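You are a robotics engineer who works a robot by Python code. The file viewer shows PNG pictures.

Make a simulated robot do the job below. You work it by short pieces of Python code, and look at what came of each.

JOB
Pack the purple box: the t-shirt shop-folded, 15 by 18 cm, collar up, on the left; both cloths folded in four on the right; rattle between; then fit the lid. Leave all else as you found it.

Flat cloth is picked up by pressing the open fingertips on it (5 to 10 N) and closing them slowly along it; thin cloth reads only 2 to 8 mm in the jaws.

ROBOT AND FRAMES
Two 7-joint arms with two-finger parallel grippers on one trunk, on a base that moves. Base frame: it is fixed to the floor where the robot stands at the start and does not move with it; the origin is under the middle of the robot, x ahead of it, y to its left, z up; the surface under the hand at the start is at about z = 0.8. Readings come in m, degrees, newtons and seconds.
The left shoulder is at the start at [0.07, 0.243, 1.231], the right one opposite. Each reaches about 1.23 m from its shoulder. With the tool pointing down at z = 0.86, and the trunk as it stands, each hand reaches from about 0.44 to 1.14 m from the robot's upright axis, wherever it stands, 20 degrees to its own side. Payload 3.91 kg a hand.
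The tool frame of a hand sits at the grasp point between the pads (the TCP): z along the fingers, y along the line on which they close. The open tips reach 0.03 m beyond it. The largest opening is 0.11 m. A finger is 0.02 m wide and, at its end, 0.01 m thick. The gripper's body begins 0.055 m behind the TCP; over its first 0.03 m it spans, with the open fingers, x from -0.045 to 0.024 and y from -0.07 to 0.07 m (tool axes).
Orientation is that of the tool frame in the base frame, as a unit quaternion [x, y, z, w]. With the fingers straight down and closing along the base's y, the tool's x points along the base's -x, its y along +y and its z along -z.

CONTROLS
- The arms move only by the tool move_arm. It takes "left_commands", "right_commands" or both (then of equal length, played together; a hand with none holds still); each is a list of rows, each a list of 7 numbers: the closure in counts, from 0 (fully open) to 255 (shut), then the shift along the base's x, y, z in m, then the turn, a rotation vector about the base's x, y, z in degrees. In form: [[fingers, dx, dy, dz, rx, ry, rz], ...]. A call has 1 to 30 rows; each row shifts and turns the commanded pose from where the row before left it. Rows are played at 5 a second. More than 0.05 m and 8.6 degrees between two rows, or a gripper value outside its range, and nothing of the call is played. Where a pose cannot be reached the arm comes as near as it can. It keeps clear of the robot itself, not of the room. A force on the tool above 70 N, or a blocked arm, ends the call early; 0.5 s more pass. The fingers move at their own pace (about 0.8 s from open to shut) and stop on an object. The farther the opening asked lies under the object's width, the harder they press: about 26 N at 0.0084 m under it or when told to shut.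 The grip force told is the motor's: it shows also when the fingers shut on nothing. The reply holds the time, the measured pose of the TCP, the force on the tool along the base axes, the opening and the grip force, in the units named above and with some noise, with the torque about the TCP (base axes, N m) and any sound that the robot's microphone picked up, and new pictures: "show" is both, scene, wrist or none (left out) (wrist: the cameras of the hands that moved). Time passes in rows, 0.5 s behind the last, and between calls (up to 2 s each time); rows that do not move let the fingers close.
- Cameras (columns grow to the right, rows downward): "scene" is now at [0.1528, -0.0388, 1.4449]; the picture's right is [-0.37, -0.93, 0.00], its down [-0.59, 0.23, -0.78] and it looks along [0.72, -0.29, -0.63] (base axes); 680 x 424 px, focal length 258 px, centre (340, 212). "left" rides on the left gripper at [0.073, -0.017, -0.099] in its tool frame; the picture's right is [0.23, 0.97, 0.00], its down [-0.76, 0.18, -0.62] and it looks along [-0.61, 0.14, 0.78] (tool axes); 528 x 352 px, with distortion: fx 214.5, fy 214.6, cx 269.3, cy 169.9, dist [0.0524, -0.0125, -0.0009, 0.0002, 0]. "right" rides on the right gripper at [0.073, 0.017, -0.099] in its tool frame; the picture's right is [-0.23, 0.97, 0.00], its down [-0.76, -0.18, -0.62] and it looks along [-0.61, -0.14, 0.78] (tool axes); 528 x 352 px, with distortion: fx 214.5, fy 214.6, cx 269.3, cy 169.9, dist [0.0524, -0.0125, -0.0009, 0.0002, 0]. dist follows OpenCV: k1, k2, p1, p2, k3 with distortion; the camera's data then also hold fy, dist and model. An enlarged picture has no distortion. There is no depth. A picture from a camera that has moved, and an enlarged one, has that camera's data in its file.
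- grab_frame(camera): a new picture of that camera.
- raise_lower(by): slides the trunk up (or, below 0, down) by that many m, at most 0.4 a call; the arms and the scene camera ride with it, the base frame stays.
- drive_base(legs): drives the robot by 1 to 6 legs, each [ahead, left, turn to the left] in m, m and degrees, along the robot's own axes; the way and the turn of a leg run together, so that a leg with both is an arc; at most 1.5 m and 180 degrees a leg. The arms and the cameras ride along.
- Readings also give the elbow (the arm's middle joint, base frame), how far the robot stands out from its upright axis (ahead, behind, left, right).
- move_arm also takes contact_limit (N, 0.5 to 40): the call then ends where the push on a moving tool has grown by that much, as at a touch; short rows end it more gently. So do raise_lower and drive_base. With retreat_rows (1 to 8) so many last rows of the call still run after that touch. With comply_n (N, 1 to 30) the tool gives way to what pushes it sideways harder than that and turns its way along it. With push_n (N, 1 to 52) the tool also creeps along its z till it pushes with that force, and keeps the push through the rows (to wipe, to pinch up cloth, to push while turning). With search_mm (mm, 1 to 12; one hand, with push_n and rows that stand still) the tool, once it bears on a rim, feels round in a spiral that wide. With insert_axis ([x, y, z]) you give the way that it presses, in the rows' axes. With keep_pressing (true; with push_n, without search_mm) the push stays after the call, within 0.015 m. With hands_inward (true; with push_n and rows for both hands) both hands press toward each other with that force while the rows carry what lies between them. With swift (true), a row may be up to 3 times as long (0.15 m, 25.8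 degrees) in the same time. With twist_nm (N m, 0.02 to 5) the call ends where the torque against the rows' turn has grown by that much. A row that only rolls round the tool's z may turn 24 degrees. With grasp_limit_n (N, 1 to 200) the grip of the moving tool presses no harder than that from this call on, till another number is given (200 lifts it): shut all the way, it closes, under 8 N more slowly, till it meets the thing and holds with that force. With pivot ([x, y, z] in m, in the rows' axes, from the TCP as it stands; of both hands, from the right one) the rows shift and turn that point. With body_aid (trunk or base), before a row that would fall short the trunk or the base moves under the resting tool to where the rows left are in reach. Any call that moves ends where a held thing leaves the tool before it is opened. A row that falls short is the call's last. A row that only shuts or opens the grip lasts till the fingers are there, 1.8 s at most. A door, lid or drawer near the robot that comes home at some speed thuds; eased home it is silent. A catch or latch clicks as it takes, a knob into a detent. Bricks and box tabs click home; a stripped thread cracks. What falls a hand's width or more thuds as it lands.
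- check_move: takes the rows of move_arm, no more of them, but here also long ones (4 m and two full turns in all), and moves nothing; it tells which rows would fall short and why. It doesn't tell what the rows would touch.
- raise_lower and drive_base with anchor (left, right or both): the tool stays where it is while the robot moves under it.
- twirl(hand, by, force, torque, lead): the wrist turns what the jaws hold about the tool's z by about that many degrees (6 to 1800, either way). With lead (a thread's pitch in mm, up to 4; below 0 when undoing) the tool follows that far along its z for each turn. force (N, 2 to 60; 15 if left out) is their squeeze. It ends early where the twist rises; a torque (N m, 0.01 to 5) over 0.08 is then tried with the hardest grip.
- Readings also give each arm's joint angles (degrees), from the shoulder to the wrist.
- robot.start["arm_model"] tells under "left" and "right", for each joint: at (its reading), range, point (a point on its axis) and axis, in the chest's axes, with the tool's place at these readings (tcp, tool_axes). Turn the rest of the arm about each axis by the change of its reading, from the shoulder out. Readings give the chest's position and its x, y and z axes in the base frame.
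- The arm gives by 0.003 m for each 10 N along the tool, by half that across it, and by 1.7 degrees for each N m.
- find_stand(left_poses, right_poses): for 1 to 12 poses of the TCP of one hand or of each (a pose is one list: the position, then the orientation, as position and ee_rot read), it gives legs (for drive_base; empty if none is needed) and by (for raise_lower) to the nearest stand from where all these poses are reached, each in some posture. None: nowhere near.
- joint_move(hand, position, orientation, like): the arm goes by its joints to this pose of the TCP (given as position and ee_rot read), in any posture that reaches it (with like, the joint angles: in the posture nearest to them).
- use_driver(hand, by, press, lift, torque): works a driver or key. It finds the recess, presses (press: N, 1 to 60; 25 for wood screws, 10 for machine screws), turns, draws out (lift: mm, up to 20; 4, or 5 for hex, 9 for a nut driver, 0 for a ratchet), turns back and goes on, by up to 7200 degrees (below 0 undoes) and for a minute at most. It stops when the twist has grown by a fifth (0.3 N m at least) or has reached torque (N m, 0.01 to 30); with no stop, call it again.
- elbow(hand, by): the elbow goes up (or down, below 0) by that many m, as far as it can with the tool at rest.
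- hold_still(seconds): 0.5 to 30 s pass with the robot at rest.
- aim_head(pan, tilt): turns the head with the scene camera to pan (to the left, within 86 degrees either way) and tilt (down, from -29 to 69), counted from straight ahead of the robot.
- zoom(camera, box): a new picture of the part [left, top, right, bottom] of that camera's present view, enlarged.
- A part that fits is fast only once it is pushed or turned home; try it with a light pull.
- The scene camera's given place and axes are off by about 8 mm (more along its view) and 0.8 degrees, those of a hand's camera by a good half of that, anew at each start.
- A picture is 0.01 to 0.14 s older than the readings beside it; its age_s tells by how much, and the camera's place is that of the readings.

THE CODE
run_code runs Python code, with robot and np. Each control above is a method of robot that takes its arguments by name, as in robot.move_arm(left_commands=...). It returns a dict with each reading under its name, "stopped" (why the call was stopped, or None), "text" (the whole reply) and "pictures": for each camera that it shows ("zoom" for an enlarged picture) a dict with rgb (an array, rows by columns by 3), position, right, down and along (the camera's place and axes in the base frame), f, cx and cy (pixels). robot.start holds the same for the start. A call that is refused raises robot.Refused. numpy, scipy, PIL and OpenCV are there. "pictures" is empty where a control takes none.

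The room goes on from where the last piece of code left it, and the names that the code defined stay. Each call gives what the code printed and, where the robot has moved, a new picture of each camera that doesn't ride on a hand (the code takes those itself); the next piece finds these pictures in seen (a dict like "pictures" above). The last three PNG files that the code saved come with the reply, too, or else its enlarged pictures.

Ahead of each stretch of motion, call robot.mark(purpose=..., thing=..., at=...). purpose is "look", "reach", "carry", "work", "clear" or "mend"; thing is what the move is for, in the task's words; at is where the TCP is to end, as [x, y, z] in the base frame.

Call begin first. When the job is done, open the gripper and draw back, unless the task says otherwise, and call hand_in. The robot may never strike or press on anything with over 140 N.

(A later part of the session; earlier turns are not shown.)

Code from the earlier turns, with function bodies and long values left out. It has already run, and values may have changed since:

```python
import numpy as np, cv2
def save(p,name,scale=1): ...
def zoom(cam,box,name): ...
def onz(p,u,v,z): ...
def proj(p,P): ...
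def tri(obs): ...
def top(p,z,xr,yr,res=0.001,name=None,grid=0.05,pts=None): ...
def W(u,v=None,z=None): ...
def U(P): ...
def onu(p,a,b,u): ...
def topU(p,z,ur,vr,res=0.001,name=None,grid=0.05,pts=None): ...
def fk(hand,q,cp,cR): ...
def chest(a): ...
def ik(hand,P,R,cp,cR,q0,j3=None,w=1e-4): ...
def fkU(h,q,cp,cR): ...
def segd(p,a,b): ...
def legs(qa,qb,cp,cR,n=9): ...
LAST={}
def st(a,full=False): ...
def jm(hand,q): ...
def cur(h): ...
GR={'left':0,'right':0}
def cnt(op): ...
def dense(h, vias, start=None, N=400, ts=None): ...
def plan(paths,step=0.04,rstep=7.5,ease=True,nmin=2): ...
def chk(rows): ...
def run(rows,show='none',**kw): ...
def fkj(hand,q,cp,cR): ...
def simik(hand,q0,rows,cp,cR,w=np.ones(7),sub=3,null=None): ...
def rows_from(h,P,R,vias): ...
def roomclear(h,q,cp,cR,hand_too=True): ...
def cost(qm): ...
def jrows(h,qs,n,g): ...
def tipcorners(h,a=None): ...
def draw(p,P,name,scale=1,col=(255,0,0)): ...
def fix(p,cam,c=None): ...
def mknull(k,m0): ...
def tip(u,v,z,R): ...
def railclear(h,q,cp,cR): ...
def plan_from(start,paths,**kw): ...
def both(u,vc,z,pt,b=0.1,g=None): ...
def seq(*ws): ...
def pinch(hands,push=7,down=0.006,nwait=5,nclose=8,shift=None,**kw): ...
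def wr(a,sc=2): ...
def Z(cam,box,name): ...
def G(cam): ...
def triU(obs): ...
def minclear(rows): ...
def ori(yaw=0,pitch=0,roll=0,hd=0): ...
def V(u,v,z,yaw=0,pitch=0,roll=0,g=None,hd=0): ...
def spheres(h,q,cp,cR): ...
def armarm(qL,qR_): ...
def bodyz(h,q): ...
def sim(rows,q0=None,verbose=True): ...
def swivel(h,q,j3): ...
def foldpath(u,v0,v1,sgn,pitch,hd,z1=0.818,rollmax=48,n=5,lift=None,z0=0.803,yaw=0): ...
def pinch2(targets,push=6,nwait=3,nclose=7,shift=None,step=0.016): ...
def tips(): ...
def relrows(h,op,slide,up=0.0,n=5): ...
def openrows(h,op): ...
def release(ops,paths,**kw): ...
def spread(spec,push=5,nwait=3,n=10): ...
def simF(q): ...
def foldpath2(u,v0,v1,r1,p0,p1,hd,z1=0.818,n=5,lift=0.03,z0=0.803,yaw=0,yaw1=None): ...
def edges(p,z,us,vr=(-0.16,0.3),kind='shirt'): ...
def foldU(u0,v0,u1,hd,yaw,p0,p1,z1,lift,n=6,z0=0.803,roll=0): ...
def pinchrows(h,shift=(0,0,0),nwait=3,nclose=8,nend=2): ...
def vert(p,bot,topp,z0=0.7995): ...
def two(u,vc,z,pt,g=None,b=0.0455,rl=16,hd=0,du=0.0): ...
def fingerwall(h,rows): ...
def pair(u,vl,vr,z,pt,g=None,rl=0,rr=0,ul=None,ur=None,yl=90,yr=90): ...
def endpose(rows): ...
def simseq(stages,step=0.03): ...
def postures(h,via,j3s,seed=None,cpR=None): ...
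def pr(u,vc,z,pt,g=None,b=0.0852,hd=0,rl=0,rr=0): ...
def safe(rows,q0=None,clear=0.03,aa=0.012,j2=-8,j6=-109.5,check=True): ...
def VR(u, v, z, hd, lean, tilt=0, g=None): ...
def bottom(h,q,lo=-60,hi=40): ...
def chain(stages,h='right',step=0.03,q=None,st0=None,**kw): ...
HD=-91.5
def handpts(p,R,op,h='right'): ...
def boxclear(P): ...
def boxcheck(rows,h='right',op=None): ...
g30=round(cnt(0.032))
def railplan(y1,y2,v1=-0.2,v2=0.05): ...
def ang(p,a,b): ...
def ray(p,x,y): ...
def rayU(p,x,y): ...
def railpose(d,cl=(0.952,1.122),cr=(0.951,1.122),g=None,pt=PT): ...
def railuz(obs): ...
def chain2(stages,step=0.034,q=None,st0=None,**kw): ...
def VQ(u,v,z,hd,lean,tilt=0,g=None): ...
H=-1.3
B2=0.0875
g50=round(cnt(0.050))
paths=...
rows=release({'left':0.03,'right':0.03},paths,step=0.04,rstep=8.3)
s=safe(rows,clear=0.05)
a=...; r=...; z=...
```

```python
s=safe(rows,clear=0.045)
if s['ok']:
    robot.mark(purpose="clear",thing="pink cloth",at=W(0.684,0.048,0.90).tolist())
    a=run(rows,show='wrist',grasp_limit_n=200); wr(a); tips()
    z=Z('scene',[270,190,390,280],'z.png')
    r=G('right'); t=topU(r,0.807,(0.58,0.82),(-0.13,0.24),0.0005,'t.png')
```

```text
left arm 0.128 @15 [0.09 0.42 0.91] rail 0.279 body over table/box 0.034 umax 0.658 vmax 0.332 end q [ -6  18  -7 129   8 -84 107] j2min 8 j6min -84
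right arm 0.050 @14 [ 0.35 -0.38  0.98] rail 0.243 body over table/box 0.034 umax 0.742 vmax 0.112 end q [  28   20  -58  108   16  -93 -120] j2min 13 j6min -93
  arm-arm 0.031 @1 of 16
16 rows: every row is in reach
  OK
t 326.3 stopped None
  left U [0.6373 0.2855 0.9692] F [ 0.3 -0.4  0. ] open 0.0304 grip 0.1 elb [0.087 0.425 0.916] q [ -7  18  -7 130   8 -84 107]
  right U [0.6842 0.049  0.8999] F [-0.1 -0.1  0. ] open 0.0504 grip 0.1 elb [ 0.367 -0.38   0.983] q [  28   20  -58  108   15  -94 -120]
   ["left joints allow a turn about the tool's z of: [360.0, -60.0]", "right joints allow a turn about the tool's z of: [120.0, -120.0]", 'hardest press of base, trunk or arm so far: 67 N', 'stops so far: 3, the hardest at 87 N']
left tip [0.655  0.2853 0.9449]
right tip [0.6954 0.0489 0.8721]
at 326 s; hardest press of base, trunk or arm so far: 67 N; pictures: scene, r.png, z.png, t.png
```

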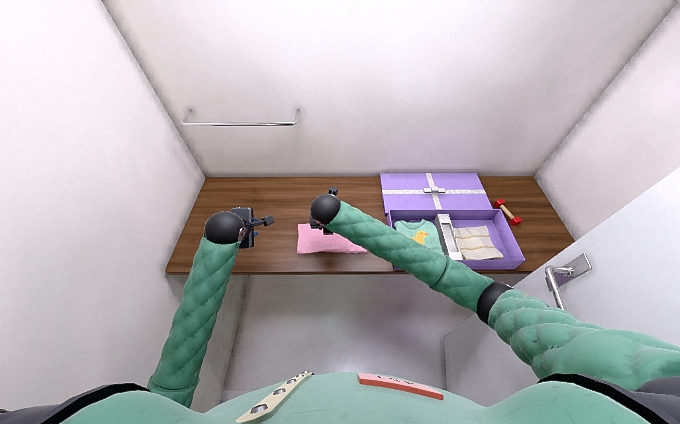

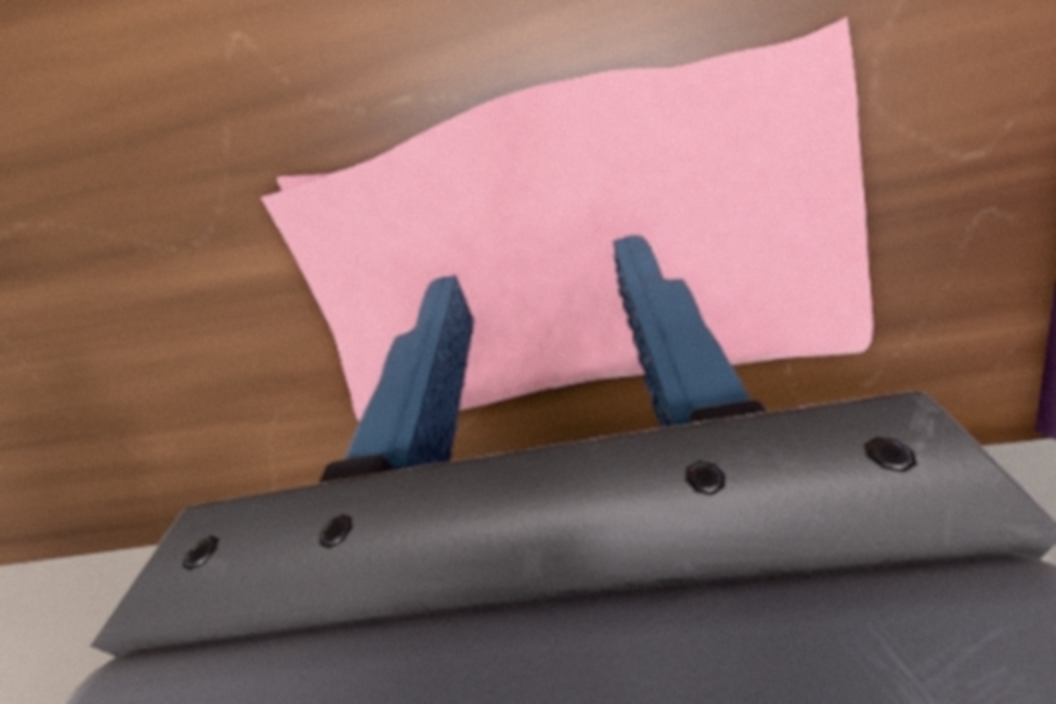

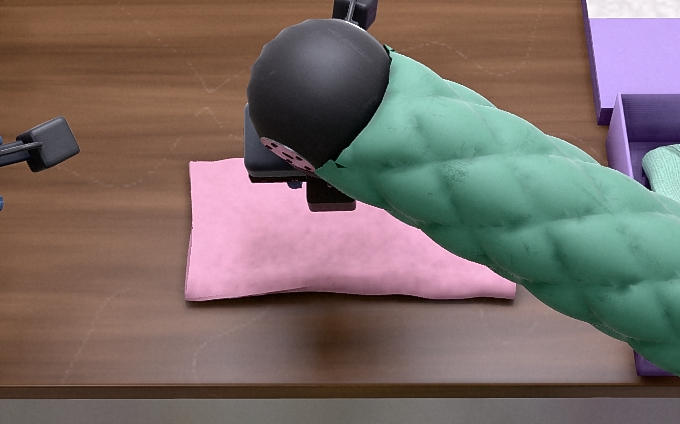

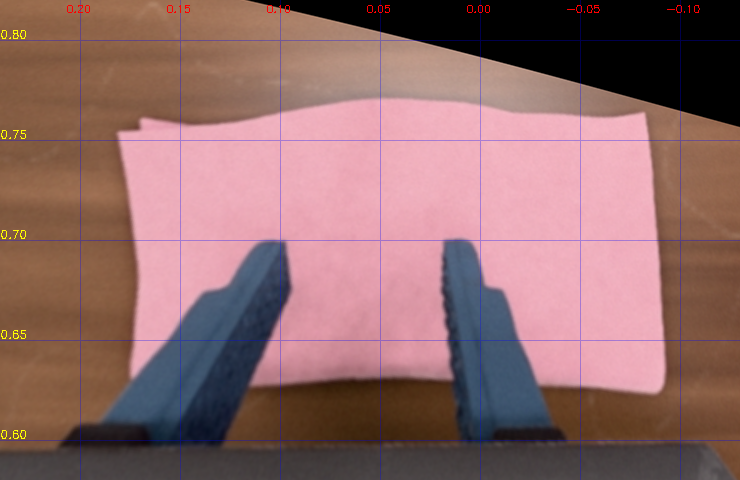

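```python
rows=plan({'right':[VQ(0.70,0.0445,0.835,2.4,20,0,g50),VQ(0.701,0.0445,0.8105,2.4,20,0,g50)]},step=0.016)
s=safe(rows,clear=0.045)
if s['ok']:
    robot.mark(purpose="reach",thing="pink cloth",at=W(0.691,0.0445,0.838).tolist())
    a=run(rows); tips()
    if not a['stopped']:
        robot.mark(purpose="work",thing="pink cloth",at=W(0.691,0.0445,0.835).tolist())
        a=run({'right':pinchrows('right',nwait=3,nclose=8,nend=2)},show='wrist',push_n=7); wr(a); tips()
```

```text
right arm 0.049 @2 [ 0.36 -0.38  0.98] rail 0.245 body over table/box 0.081 umax 0.752 vmax 0.111 end q [  27   20  -59  103   16  -88 -123] j2min 19 j6min -93
  arm-arm 0.097 @0 of 5
5 rows: every row is in reach
  OK
t 327.7 stopped None
  left U [0.6372 0.2862 0.9687] F [ 0.4 -0.5  0. ] open 0.0304 grip 0.1 elb [0.086 0.426 0.916] q [ -7  18  -7 130   8 -84 107]
  right U [0.6903 0.0443 0.8382] F [0.2 0.1 2. ] open 0.0504 grip 0.0 elb [ 0.355 -0.382  0.977] q [  27   20  -59  103   16  -87 -123]
   ["right joints allow a turn about the tool's z of: [120.0, -110.0]", 'hardest press of base, trunk or arm so far: 67 N', 'stops so far: 3, the hardest at 87 N']
left tip [0.6548 0.286  0.9445]
right tip [0.7007 0.0447 0.8101]
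t 331.7 stopped None
  left U [0.6372 0.2862 0.9688] F [ 0.4 -0.4  0.2] open 0.0304 grip 0.0 elb [0.087 0.425 0.916] q [ -7  18  -7 130   8 -84 107]
  right U [0.6924 0.0443 0.8362] F [-0.6 -0.8  7.7] open 0.0096 grip 24.3 elb [ 0.357 -0.382  0.978] q [  27   20  -60  102   16  -87 -123]
   ["right joints allow a turn about the tool's z of: [120.0, -110.0]", 'hardest press of base, trunk or arm so far: 67 N', 'stops so far: 3, the hardest at 87 N']
left tip [0.6548 0.286  0.9446]
right tip [0.7028 0.0446 0.808 ]
at 332 s; hardest press of base, trunk or arm so far: 67 N; pictures: scene, r.png
```

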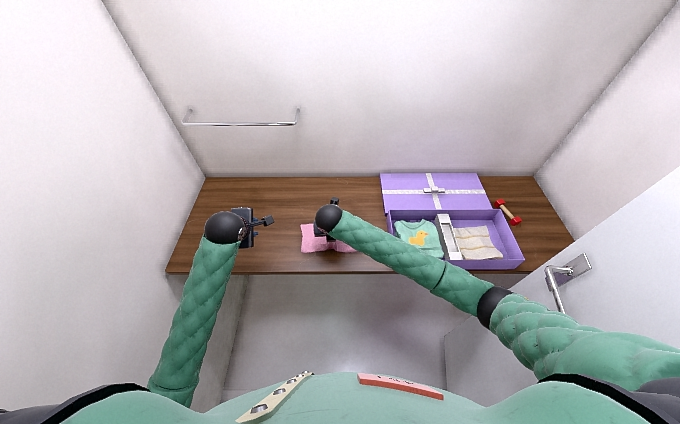

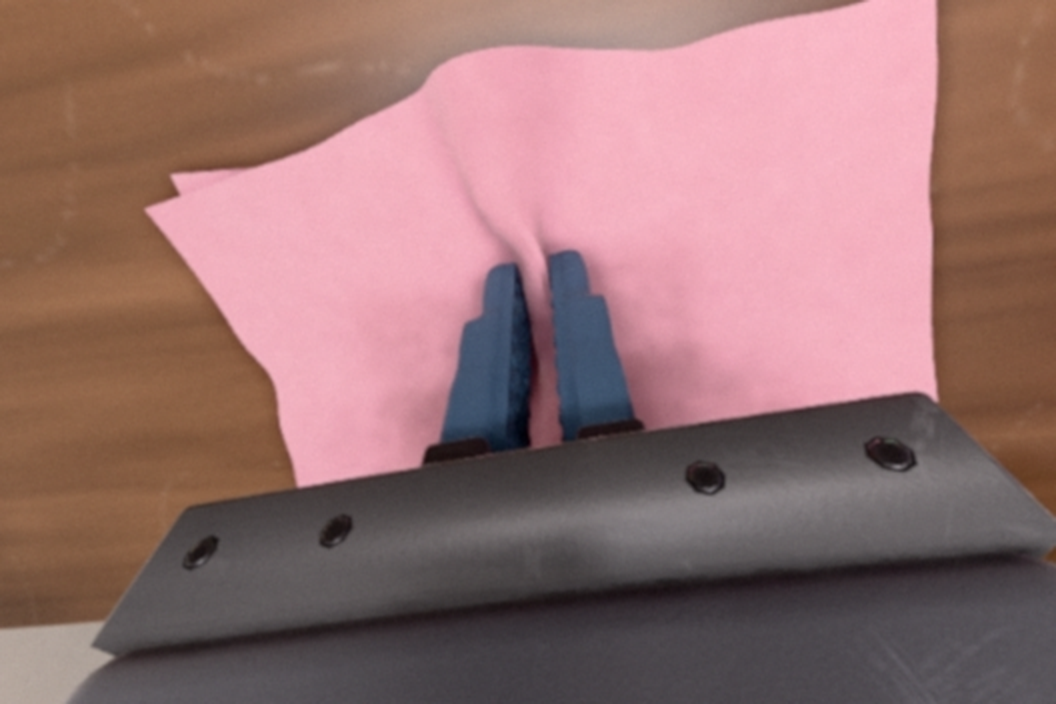

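```python
r=G('right'); t=topU(r,0.806,(0.58,0.82),(-0.13,0.24),0.0005,'t.png')
rows=plan({'right':[VQ(0.703,0.0445,0.87,2.4,20),VQ(0.712,0.045,0.945,1,20,1)]},step=0.02)
s=safe(rows,clear=0.04)
if s['ok']:
    a=run(rows,show='wrist'); wr(a); tips()
    z=Z('scene',[295,195,365,265],'z.png')
    qb,dz=bottom('right',LAST['right_joint angles']); print(np.round(qb),dz)
```

```text
right arm 0.048 @3 [ 0.37 -0.38  0.99] rail 0.209 body over table/box 0.088 umax 0.761 vmax 0.108 end q [  32   19  -56  111   21 -100 -122] j2min 19 j6min -100
  arm-arm 0.100 @6 of 9
9 rows: every row is in reach
  OK
t 334.1 stopped None
  left U [0.6372 0.2862 0.9688] F [ 0.2 -0.5 -0.1] open 0.0304 grip 0.0 elb [0.086 0.425 0.915] q [ -7  18  -7 130   8 -84 107]
  right U [0.7019 0.0448 0.9709] F [-0.1  0.1 -0.3] open 0.0091 grip 23.7 elb [ 0.402 -0.38   1.004] q [  32   20  -56  112   21 -100 -122]
   ["right joints allow a turn about the tool's z of: [120.0, -110.0]", 'hardest press of base, trunk or arm so far: 67 N', 'stops so far: 3, the hardest at 87 N']
left tip [0.6548 0.286  0.9446]
right tip [0.7126 0.0451 0.9429]
[  10.   -7.  -26.  112.  -10. -104. -159.] -0.09615346621250709
at 335 s; hardest press of base, trunk or arm so far: 67 N; pictures: scene, t.png, r.png, z.png
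```

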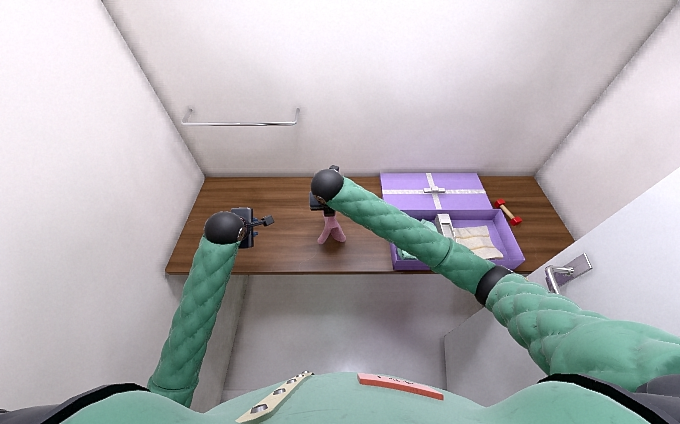

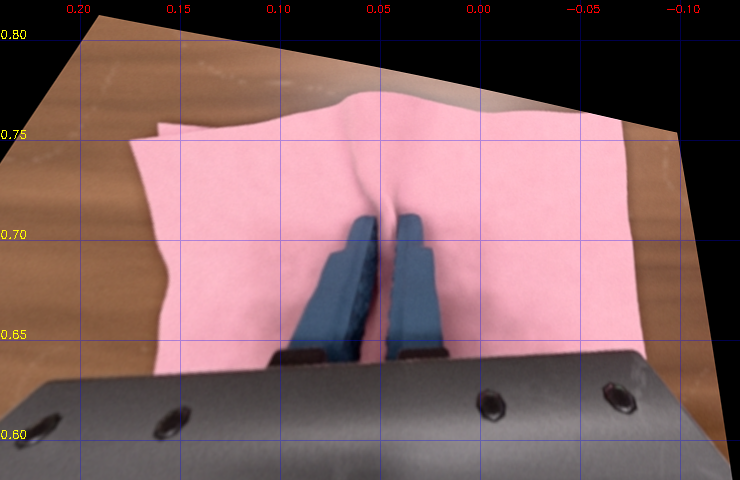

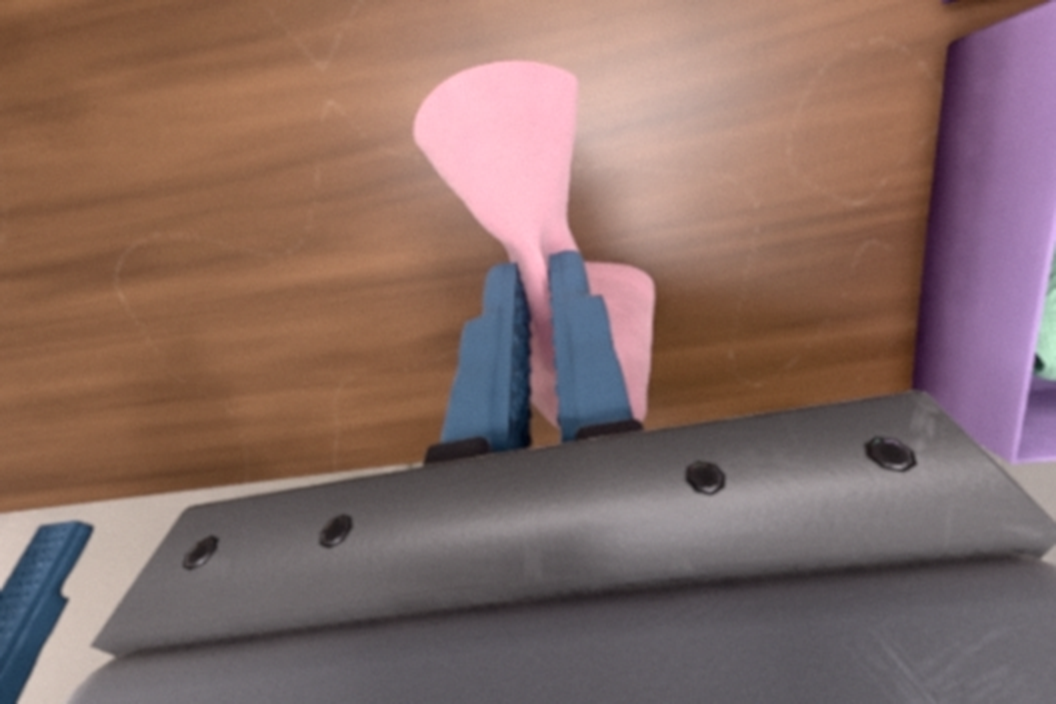

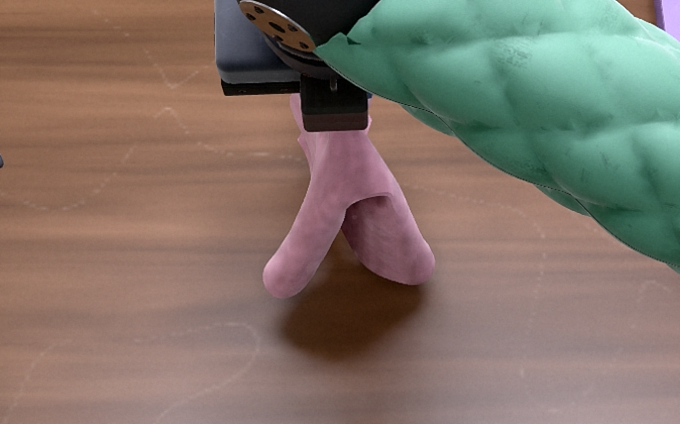

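```python
a=robot.elbow(hand='right',by=-0.09); st(a)
rows=plan({'right':[VQ(0.73,-0.02,0.985,-4,20,6),VQ(0.745,-0.14,1.0,-22,20,14),VQ(0.735,-0.33,1.0,-60,20,27),VQ(0.715,-0.46,0.995,-87,20,37),VQ(0.712,-0.492,0.975,-91.5,20,40)]},step=0.03,rstep=7)
s=safe(rows,clear=0.045)
```

```text
t 338.2 stopped None
  left U [0.6374 0.2859 0.9687] F [-0.  -0.2  0.2] open 0.0304 grip 0.1 elb [0.087 0.425 0.916] q [ -7  18  -7 130   8 -84 107]
  right U [0.7016 0.0448 0.9701] F [-0.2 -0.4 -0.4] open 0.0091 grip 23.2 elb [ 0.266 -0.211  0.915] q [  14    1  -32  111   -3 -104 -150]
   ['hardest press of base, trunk or arm so far: 67 N', 'stops so far: 3, the hardest at 87 N']
right arm 0.107 @23 [ 0.17 -0.24  0.9 ] rail 0.214 body over table/box 0.122 umax 0.764 vmax 0.097 end q [   4    0   23  120   -6  -80 -106] j2min 0 j6min -105
  arm-arm 0.111 @0 of 24
24 rows: every row is in reach
  OK
at 338 s; hardest press of base, trunk or arm so far: 67 N; pictures: scene
```

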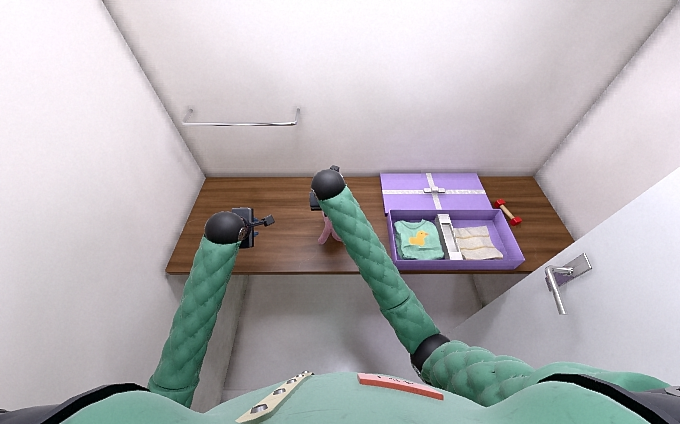

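```python
zstr=Z('scene',[440,200,520,270],'zs.png')
robot.mark(purpose="carry",thing="pink cloth",at=W(0.595,-0.48,0.865).tolist())
a=run(rows,show='wrist'); wr(a); tips()
z=Z('scene',[440,180,520,260],'z.png')
```

```text
t 344.2 stopped None
  left U [0.6371 0.2852 0.9691] F [ 0.5 -0.2  0. ] open 0.0304 grip 0.1 elb [0.088 0.425 0.915] q [ -7  18  -7 130   8 -84 107]
  right U [ 0.6938 -0.4827  0.997 ] F [-0.3  0.1 -0.3] open 0.0075 grip 18.9 elb [ 0.174 -0.241  0.894] q [   4    0   23  120   -6  -80 -106]
   ["right joints allow a turn about the tool's z of: [20.0, -140.0]", 'hardest press of base, trunk or arm so far: 67 N', 'stops so far: 3, the hardest at 87 N']
left tip [0.6548 0.285  0.9449]
right tip [ 0.7117 -0.493   0.9753]
at 345 s; hardest press of base, trunk or arm so far: 67 N; pictures: scene, zs.png, r.png, z.png
```

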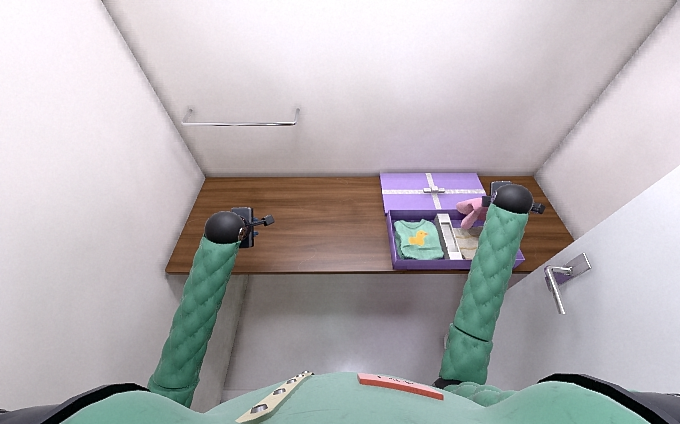

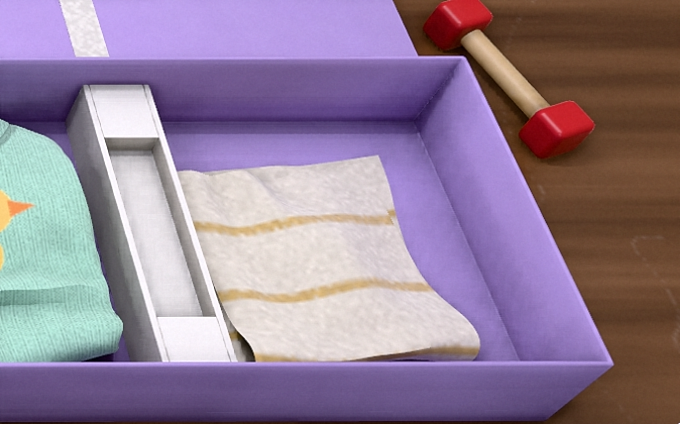

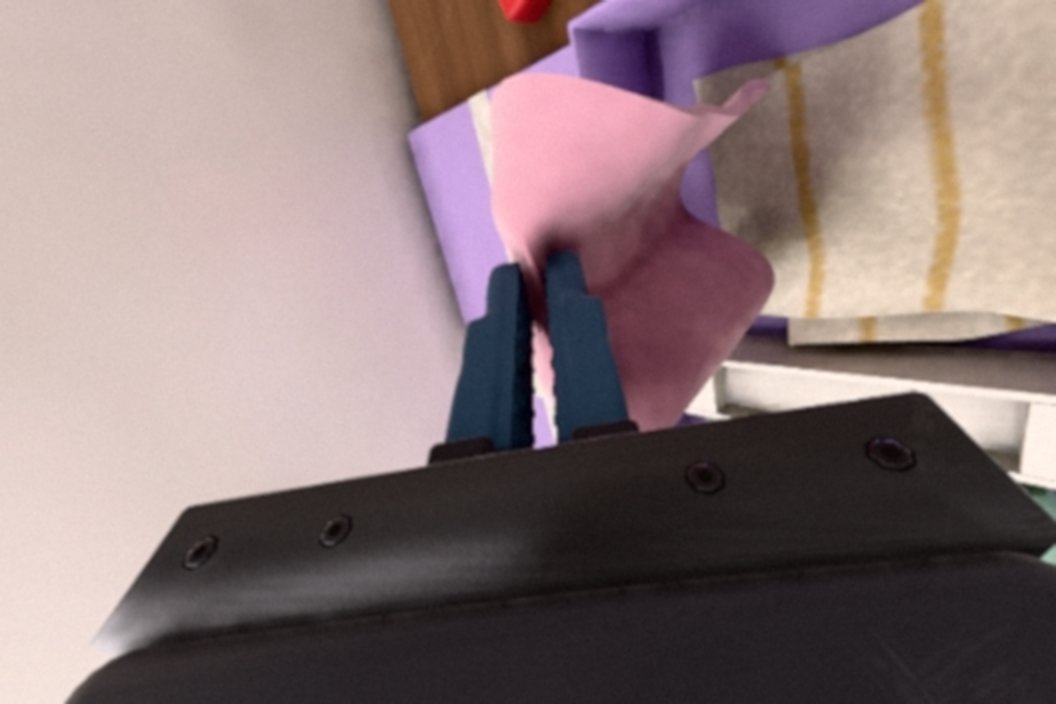

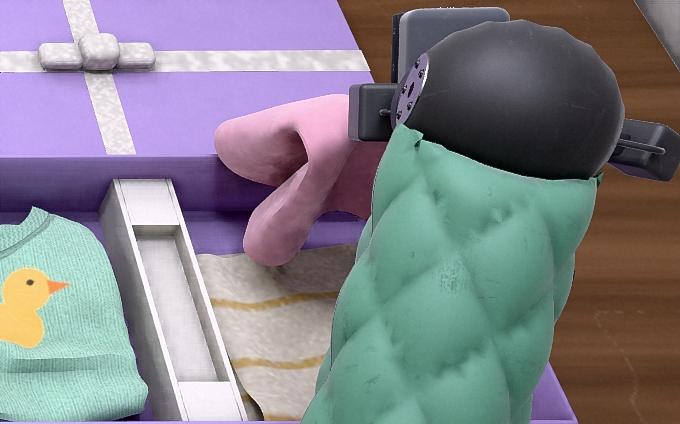

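```python
r=G('right')
print('near half left',triU([(r,382,138),(z,272,256)]))
for zz in(0.86,0.875,0.89): print(zz,'far tube end',U(onz(z,222,140,zz)).round(3),'near right corner',U(onz(r,383,41,zz)).round(3),'near mid',U(onz(r,343,100,zz)).round(3))
print('ridge left end',[U(onz(z,300,125,zz)).round(3) for zz in(0.94,0.96,0.975)],'ridge right end',[U(onz(r,265,38,zz)).round(3) for zz in(0.94,0.96,0.975)])
t=topU(r,0.81,(0.52,0.80),(-0.64,-0.36),0.0004,'t.png',grid=0.02)
```

```text
near half left (array([ 0.692 , -0.4553,  0.8517]), [0.0057, 0.0057])
0.86 far tube end [ 0.794 -0.446  0.86 ] near right corner [ 0.677 -0.541  0.86 ] near mid [ 0.717 -0.502  0.86 ]
0.875 far tube end [ 0.782 -0.437  0.875] near right corner [ 0.672 -0.54   0.875] near mid [ 0.709 -0.503  0.875]
0.89 far tube end [ 0.77  -0.428  0.89 ] near right corner [ 0.667 -0.538  0.89 ] near mid [ 0.701 -0.504  0.89 ]
ridge left end [array([ 0.742, -0.452,  0.94 ]), array([ 0.725, -0.438,  0.96 ]), array([ 0.713, -0.428,  0.975])] ridge right end [array([ 0.73 , -0.562,  0.94 ]), array([ 0.712, -0.556,  0.96 ]), array([ 0.698, -0.551,  0.975])]
at 346 s; hardest press of base, trunk or arm so far: 67 N; pictures: t.png
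```

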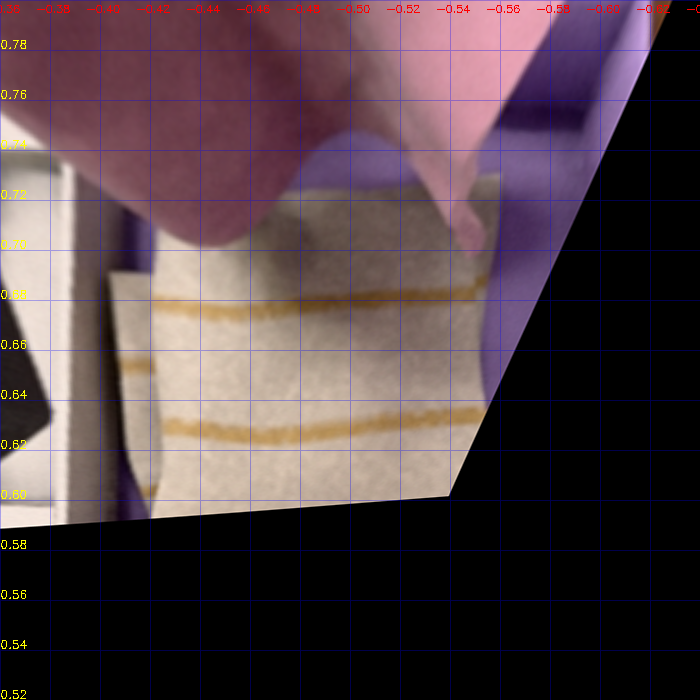

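```python
rows=plan({'right':[VQ(0.738,-0.494,0.955,HD,20,42),VQ(0.742,-0.495,0.931,HD,20,43),VQ(0.712,-0.495,0.922,HD,20,43),VQ(0.672,-0.494,0.909,HD,20,38)]},step=0.012,rstep=7)
c=boxcheck(rows); s=safe(rows,clear=0.045)
if s['ok'] and c>0.006:
    a=run(rows,show='wrist'); wr(a); tips()
    z=Z('scene',[440,185,520,265],'z.png')
```

```text
{'front': (np.float64(0.0546), 14), 'far': (np.float64(0.0539), 6), 'left': (np.float64(0.2574), 14), 'right': (np.float64(0.09), 14), 'div': (np.float64(0.0862), 14)} 15
right arm 0.084 @14 [ 0.11 -0.23  0.89] rail 0.605 body over table/box 0.060 umax 0.741 vmax -0.411 end q [  -3   -1   24  119   -4  -74 -106] j2min -1 j6min -78
  arm-arm 0.512 @3 of 15
15 rows: every row is in reach
  OK
t 349.4 stopped None
  left U [0.6371 0.2852 0.969 ] F [ 0.4 -0.1  0.2] open 0.0304 grip 0.0 elb [0.088 0.425 0.916] q [ -7  18  -7 129   8 -84 107]
  right U [ 0.6547 -0.4831  0.9312] F [-0.4 -0.1 -0.2] open 0.0073 grip 19.0 elb [ 0.116 -0.232  0.89 ] q [  -3   -1   23  119   -4  -74 -105]
   ["right joints allow a turn about the tool's z of: [20.0, -150.0]", 'hardest press of base, trunk or arm so far: 67 N', 'stops so far: 3, the hardest at 87 N']
left tip [0.6548 0.285  0.9448]
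right tip [ 0.6718 -0.4931  0.9088]
at 350 s; hardest press of base, trunk or arm so far: 67 N; pictures: scene, r.png, z.png
```

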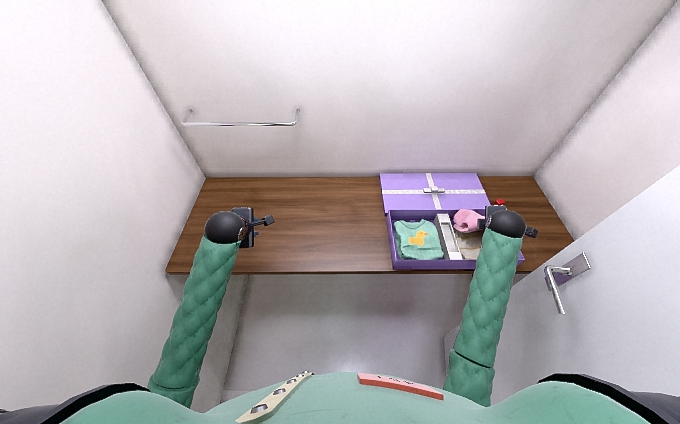

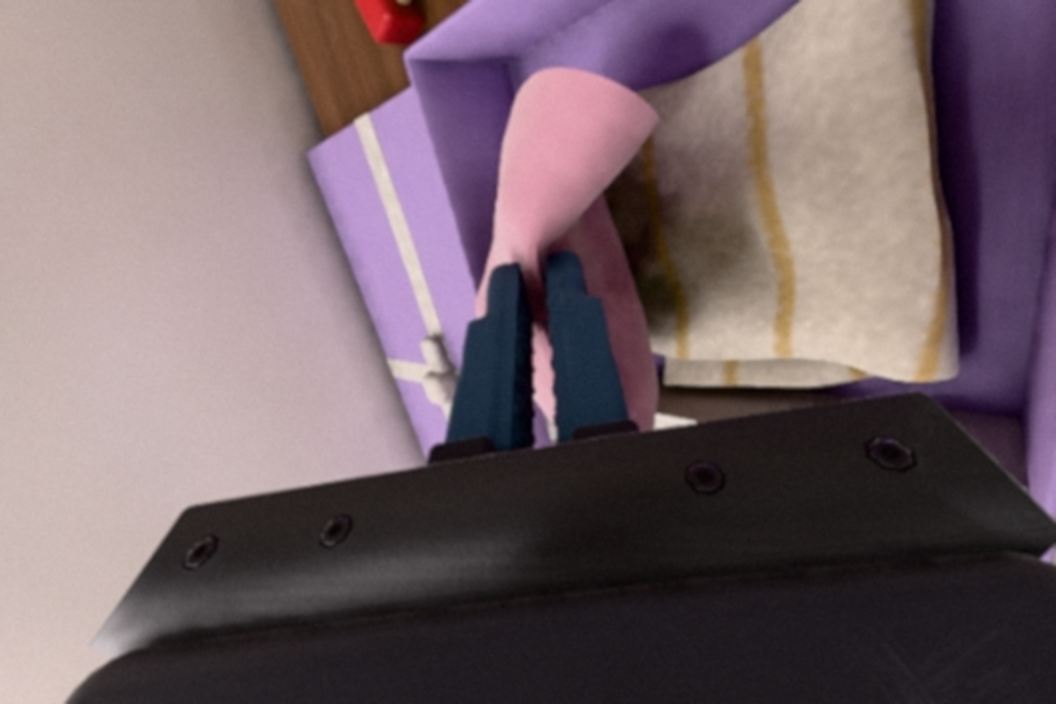

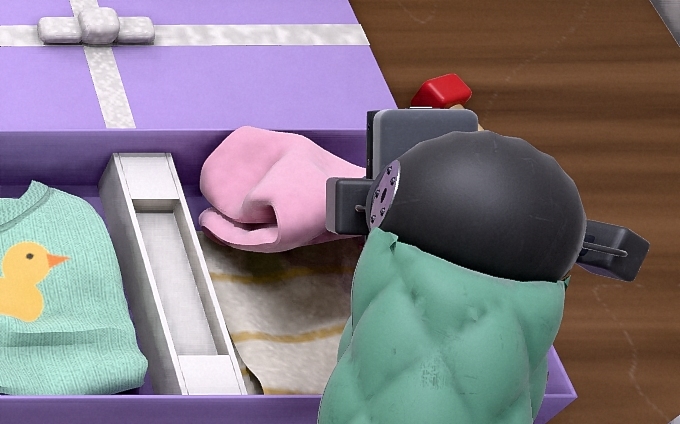

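```python
rows=plan({'right':[VQ(0.64,-0.494,0.885,HD,20,31),VQ(0.613,-0.493,0.857,HD,20,20),VQ(0.597,-0.493,0.838,HD,20,12)]},step=0.012,rstep=5)
c=boxcheck(rows,op=0.008); s=safe(rows,clear=0.045)
if s['ok'] and c>0.006:
    a=run(rows,show='wrist'); wr(a); tips()
    z=Z('scene',[440,200,520,270],'z.png')
```

```text
{'front': (np.float64(0.0116), 12), 'far': (np.float64(0.0879), 0), 'left': (np.float64(0.2477), 12), 'right': (np.float64(0.0824), 12), 'div': (np.float64(0.0641), 12)} 13
right arm 0.077 @5 [ 0.09 -0.24  0.89] rail 0.632 body over table/box 0.045 umax 0.675 vmax -0.412 end q [  -4    2   21  115  -11  -94 -110] j2min 0 j6min -94
  arm-arm 0.530 @0 of 13
13 rows: every row is in reach
  OK
t 352.7 stopped None
  left U [0.6372 0.2852 0.969 ] F [ 0.2 -0.3  0. ] open 0.0304 grip 0.0 elb [0.088 0.425 0.915] q [ -7  18  -7 129   8 -84 107]
  right U [ 0.5914 -0.483   0.8659] F [ 0.1 -0.2  0.1] open 0.007 grip 17.7 elb [ 0.106 -0.251  0.89 ] q [  -4    2   21  115  -12  -94 -110]
   ["right joints allow a turn about the tool's z of: [30.0, -130.0]", 'hardest press of base, trunk or arm so far: 67 N', 'stops so far: 3, the hardest at 87 N']
left tip [0.6548 0.2851 0.9447]
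right tip [ 0.597  -0.4933  0.8383]
at 353 s; hardest press of base, trunk or arm so far: 67 N; pictures: scene, r.png, z.png
```

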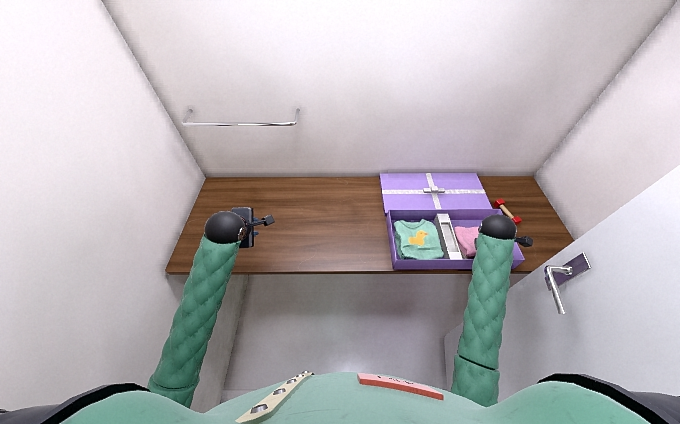

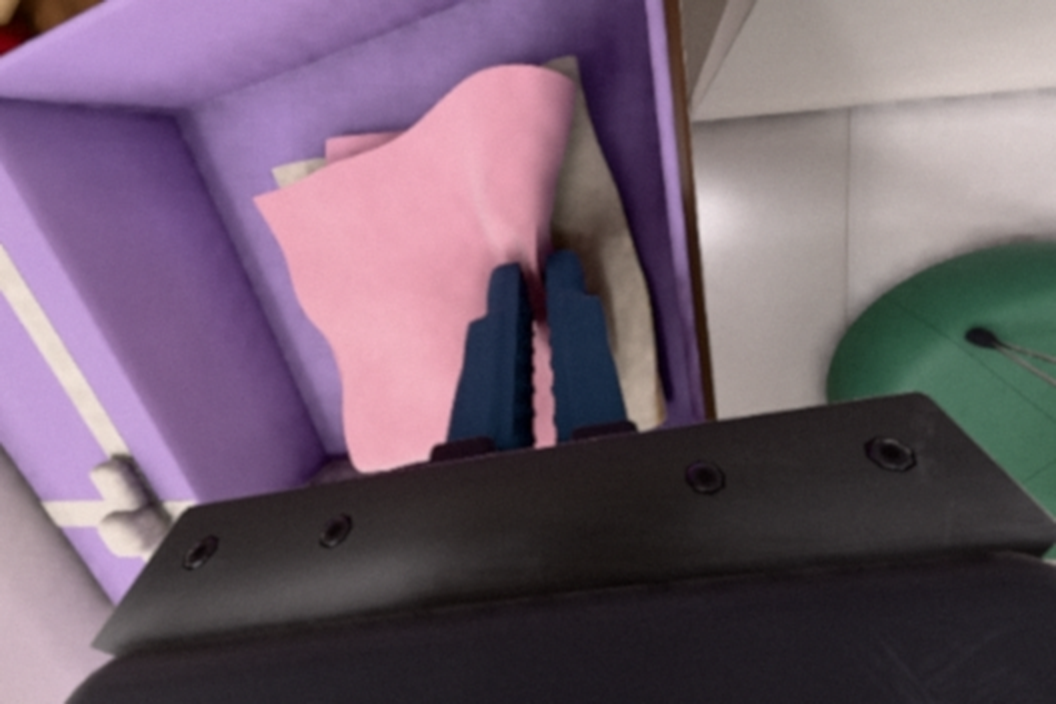

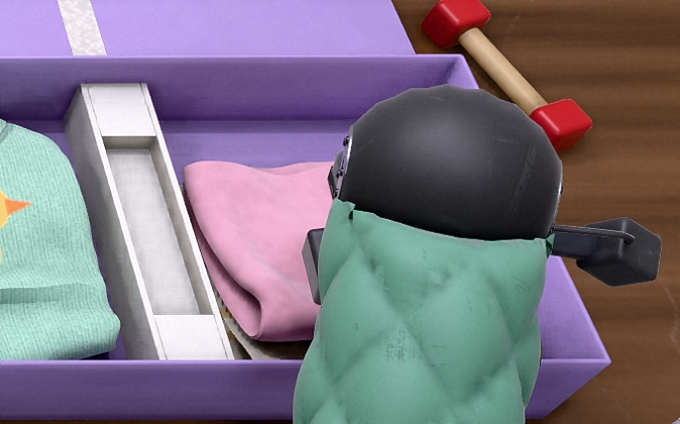

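```python
g22=round(cnt(0.022))
r0={'right':[[g22,0,0,0,0,0,0]]}
sv=dict(GR); GR['right']=g22
r1=plan({'right':[VQ(0.592,-0.493,0.852,HD,20,9,g22),VQ(0.590,-0.492,0.88,HD,19,12,g22),VQ(0.635,-0.50,0.935,HD-8,14,20,g30),VQ(0.68,-0.515,0.95,HD-20,12,20,g30)]},step=0.028)
GR.update(sv)
rows={'right':r0['right']+r1['right']}
c=boxcheck(rows); s=safe(rows,clear=0.045)
if s['ok'] and c>0.0025:
    robot.mark(purpose="clear",thing="pink cloth",at=W(0.67,-0.51,0.978).tolist())
    a=run(rows,show='wrist'); wr(a); tips()
    z=Z('scene',[440,200,520,270],'z.png')
    r=G('right'); t=topU(r,0.828,(0.52,0.80),(-0.64,-0.34),0.0004,'t.png',grid=0.02)
```

```text
{'front': (np.float64(0.0047), 0), 'far': (np.float64(0.1008), 9), 'left': (np.float64(0.2481), 0), 'right': (np.float64(0.082), 0), 'div': (np.float64(0.0644), 0)} 10
right arm 0.079 @2 [ 0.11 -0.25  0.89] rail 0.626 body over table/box 0.046 umax 0.726 vmax -0.412 end q [  13   -1   29  114   -9 -105 -101] j2min 0 j6min -104
  arm-arm 0.499 @9 of 10
10 rows: every row is in reach
  OK
t 355.9 stopped None
  left U [0.6371 0.2852 0.9691] F [ 0.2 -0.1  0. ] open 0.0304 grip 0.0 elb [0.087 0.425 0.915] q [ -7  18  -7 130   8 -84 107]
  right U [ 0.6719 -0.5087  0.9781] F [-0.4 -0.1 -0.1] open 0.0312 grip 0.1 elb [ 0.252 -0.236  0.91 ] q [  12   -1   29  114   -9 -105 -100]
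   ["right joints allow a turn about the tool's z of: [30.0, -140.0]", 'hardest press of base, trunk or arm so far: 67 N', 'stops so far: 3, the hardest at 87 N']
left tip [0.6548 0.285  0.9449]
right tip [ 0.6798 -0.5147  0.9498]
at 356 s; hardest press of base, trunk or arm so far: 67 N; pictures: scene, r.png, z.png, t.png
```

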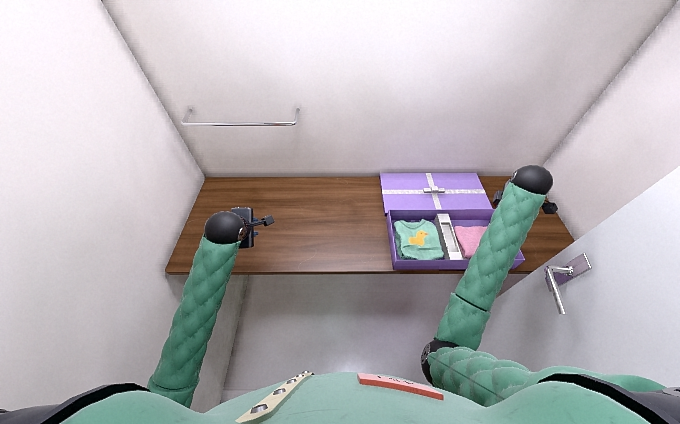

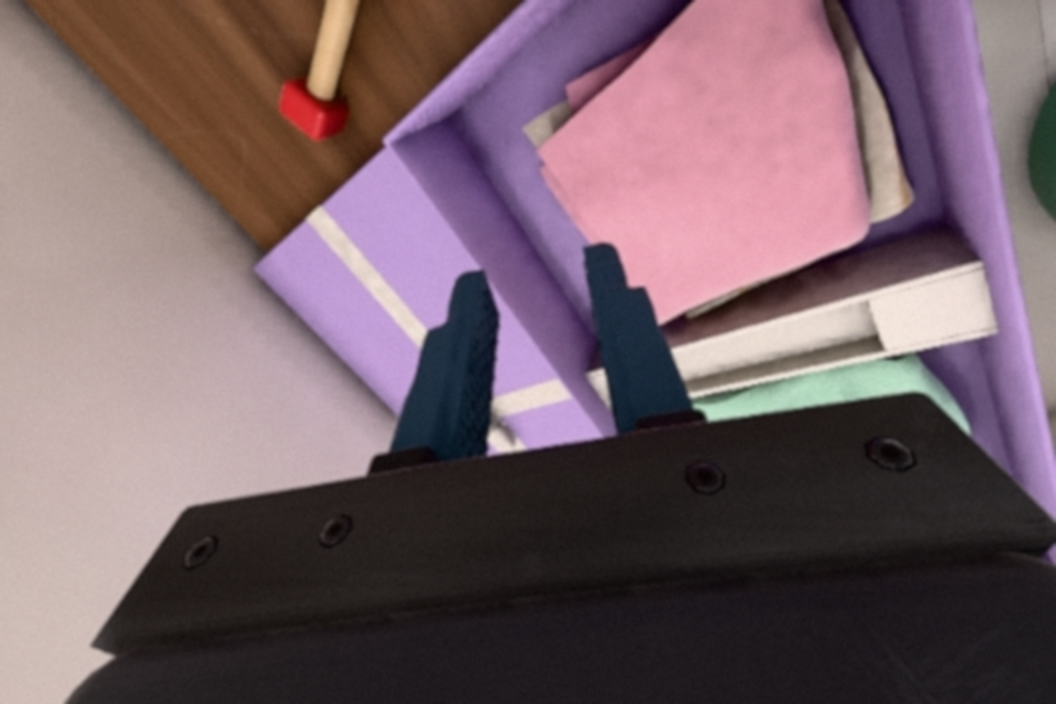

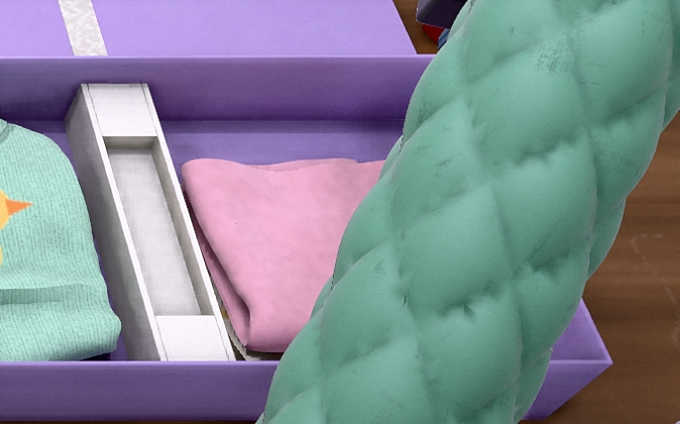

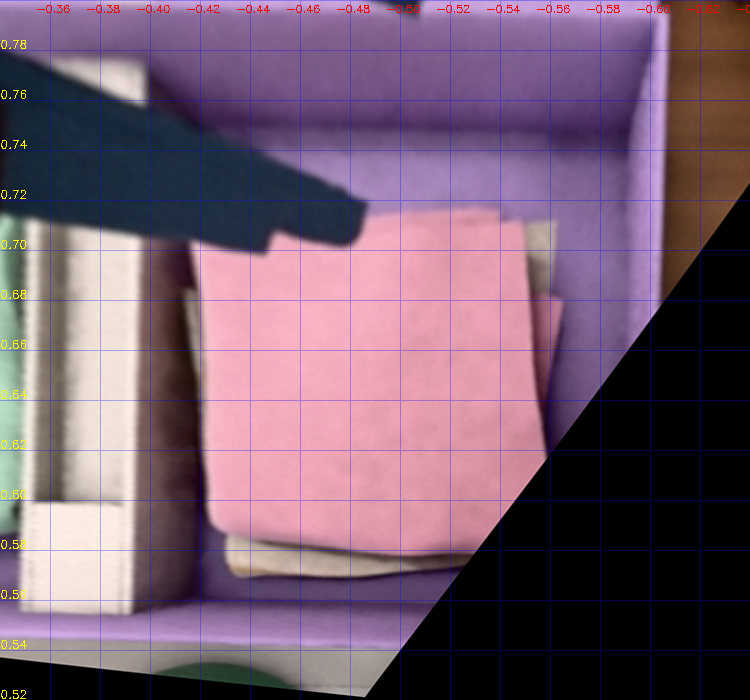

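```python
t=topU(zstr,0.814,(0.70,0.88),(-0.74,-0.58),0.0003,'t.png',grid=0.02)
t=topU(r,0.814,(0.70,0.88),(-0.74,-0.58),0.0003,'t2.png',grid=0.02)
zr=Z('right',[110,0,210,85],'r.png')
```

```text
at 356 s; hardest press of base, trunk or arm so far: 67 N; pictures: t.png, t2.png, r.png
```

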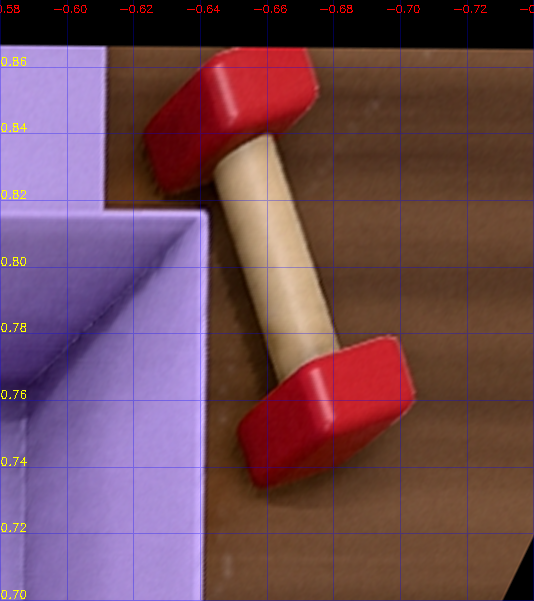

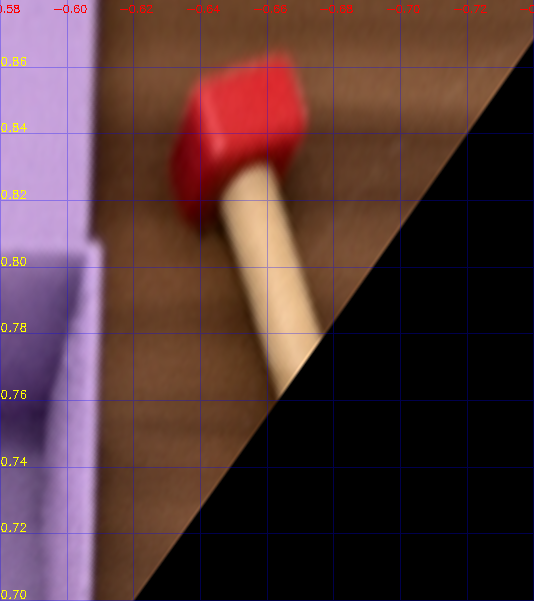

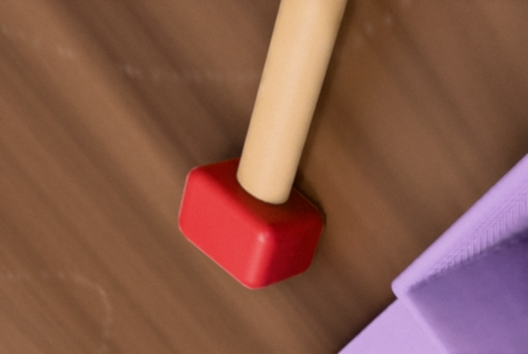

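```python
g38=round(cnt(0.038))
for pt,rl in[(10,0),(14,0),(10,-6)]:
    print('====',pt,rl)
    chain([[V(0.75,-0.60,0.935,22,pt+6,rl-4,g38,16),V(0.782,-0.663,0.875,0,pt,rl,g38,16)],[V(0.792,-0.662,0.811,0,pt,rl,g38,16)],[V(0.785,-0.655,0.89,0,pt,rl,255,15),V(0.73,-0.53,0.915,0,pt+3,rl,255,8),V(0.66,-0.385,0.89,0,pt,rl,255,-1.5)],[V(0.66,-0.385,0.845,0,pt,rl,255,-1.5)]])
```

```text
==== 10 0
-- stage 0 9
right arm 0.068 @4 [ 0.38 -0.25  0.97] rail 0.652 body over table/box 0.095 umax 0.817 vmax -0.453 end q [  34    4   50   80  -15 -101  -67] j2min 0 j6min -105
  arm-arm 0.447 @5 of 9
  OK
-- stage 1 3
right arm 0.067 @2 [ 0.42 -0.29  1.  ] rail 0.777 body over table/box 0.031 umax 0.827 vmax -0.597 end q [ 34   4  51  73 -14 -94 -66] j2min 3 j6min -98
  arm-arm 0.461 @0 of 3
  OK
-- stage 2 18
right arm 0.069 @0 [ 0.42 -0.29  1.  ] rail 0.549 body over table/box 0.039 umax 0.827 vmax -0.319 end q [  17  -22   38  115  -23 -105  -44] j2min -22 j6min -105
  arm-arm 0.292 @15 of 18
  LIMIT right -23.0 -105.0 115.0
  NOT OK
-- stage 3 2
right arm 0.118 @1 [ 0.26 -0.05  0.94] rail 0.553 body over table/box 0.057 umax 0.689 vmax -0.319 end q [  14  -21   37  112  -20 -101  -41] j2min -21 j6min -103
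  arm-arm 0.315 @0 of 2
  LIMIT right -21.0 -103.0 113.0
  NOT OK
==== 14 0
-- stage 0 10
right arm 0.061 @6 [ 0.4  -0.26  0.98] rail 0.652 body over table/box 0.091 umax 0.810 vmax -0.451 end q [ 34   3  52  81 -12 -99 -68] j2min -1 j6min -105
  arm-arm 0.444 @5 of 10
  OK
-- stage 1 3
right arm 0.059 @2 [ 0.42 -0.29  1.  ] rail 0.782 body over table/box 0.031 umax 0.820 vmax -0.599 end q [ 33   3  53  75 -11 -92 -67] j2min 3 j6min -96
  arm-arm 0.457 @0 of 3
  OK
-- stage 2 18
right arm 0.061 @0 [ 0.42 -0.29  1.  ] rail 0.554 body over table/box 0.048 umax 0.819 vmax -0.319 end q [  15  -22   38  116  -19 -102  -43] j2min -21 j6min -103
  arm-arm 0.303 @14 of 18
  LIMIT right -22.0 -104.0 116.0
  NOT OK
-- stage 3 2
right arm 0.114 @1 [ 0.24 -0.06  0.94] rail 0.558 body over table/box 0.054 umax 0.681 vmax -0.319 end q [ 12 -20  37 113 -16 -98 -40] j2min -21 j6min -100
  arm-arm 0.320 @0 of 2
  LIMIT right -21.0 -100.0 115.0
  NOT OK
==== 10 -6
-- stage 0 9
right arm 0.068 @6 [ 0.4  -0.26  0.98] rail 0.651 body over table/box 0.080 umax 0.814 vmax -0.452 end q [ 32   2  48  83 -16 -96 -66] j2min 0 j6min -104
  arm-arm 0.448 @5 of 9
  OK
-- stage 1 3
right arm 0.065 @2 [ 0.4  -0.28  0.99] rail 0.766 body over table/box 0.016 umax 0.824 vmax -0.587 end q [ 31   3  49  76 -16 -89 -65] j2min 2 j6min -93
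  arm-arm 0.455 @0 of 3
  OK
-- stage 2 18
right arm 0.067 @0 [ 0.41 -0.28  0.99] rail 0.539 body over table/box 0.032 umax 0.824 vmax -0.308 end q [  15  -22   35  115  -27 -101  -43] j2min -22 j6min -101
  arm-arm 0.301 @16 of 18
  LIMIT right -22.0 -101.0 115.0
  NOT OK
-- stage 3 2
right arm 0.116 @1 [ 0.24 -0.05  0.94] rail 0.543 body over table/box 0.050 umax 0.689 vmax -0.308 end q [ 12 -21  34 112 -24 -97 -40] j2min -21 j6min -99
  arm-arm 0.314 @0 of 2
  LIMIT right -22.0 -99.0 114.0
  NOT OK
at 356 s; hardest press of base, trunk or arm so far: 67 N; pictures: none, as the robot has not moved
```

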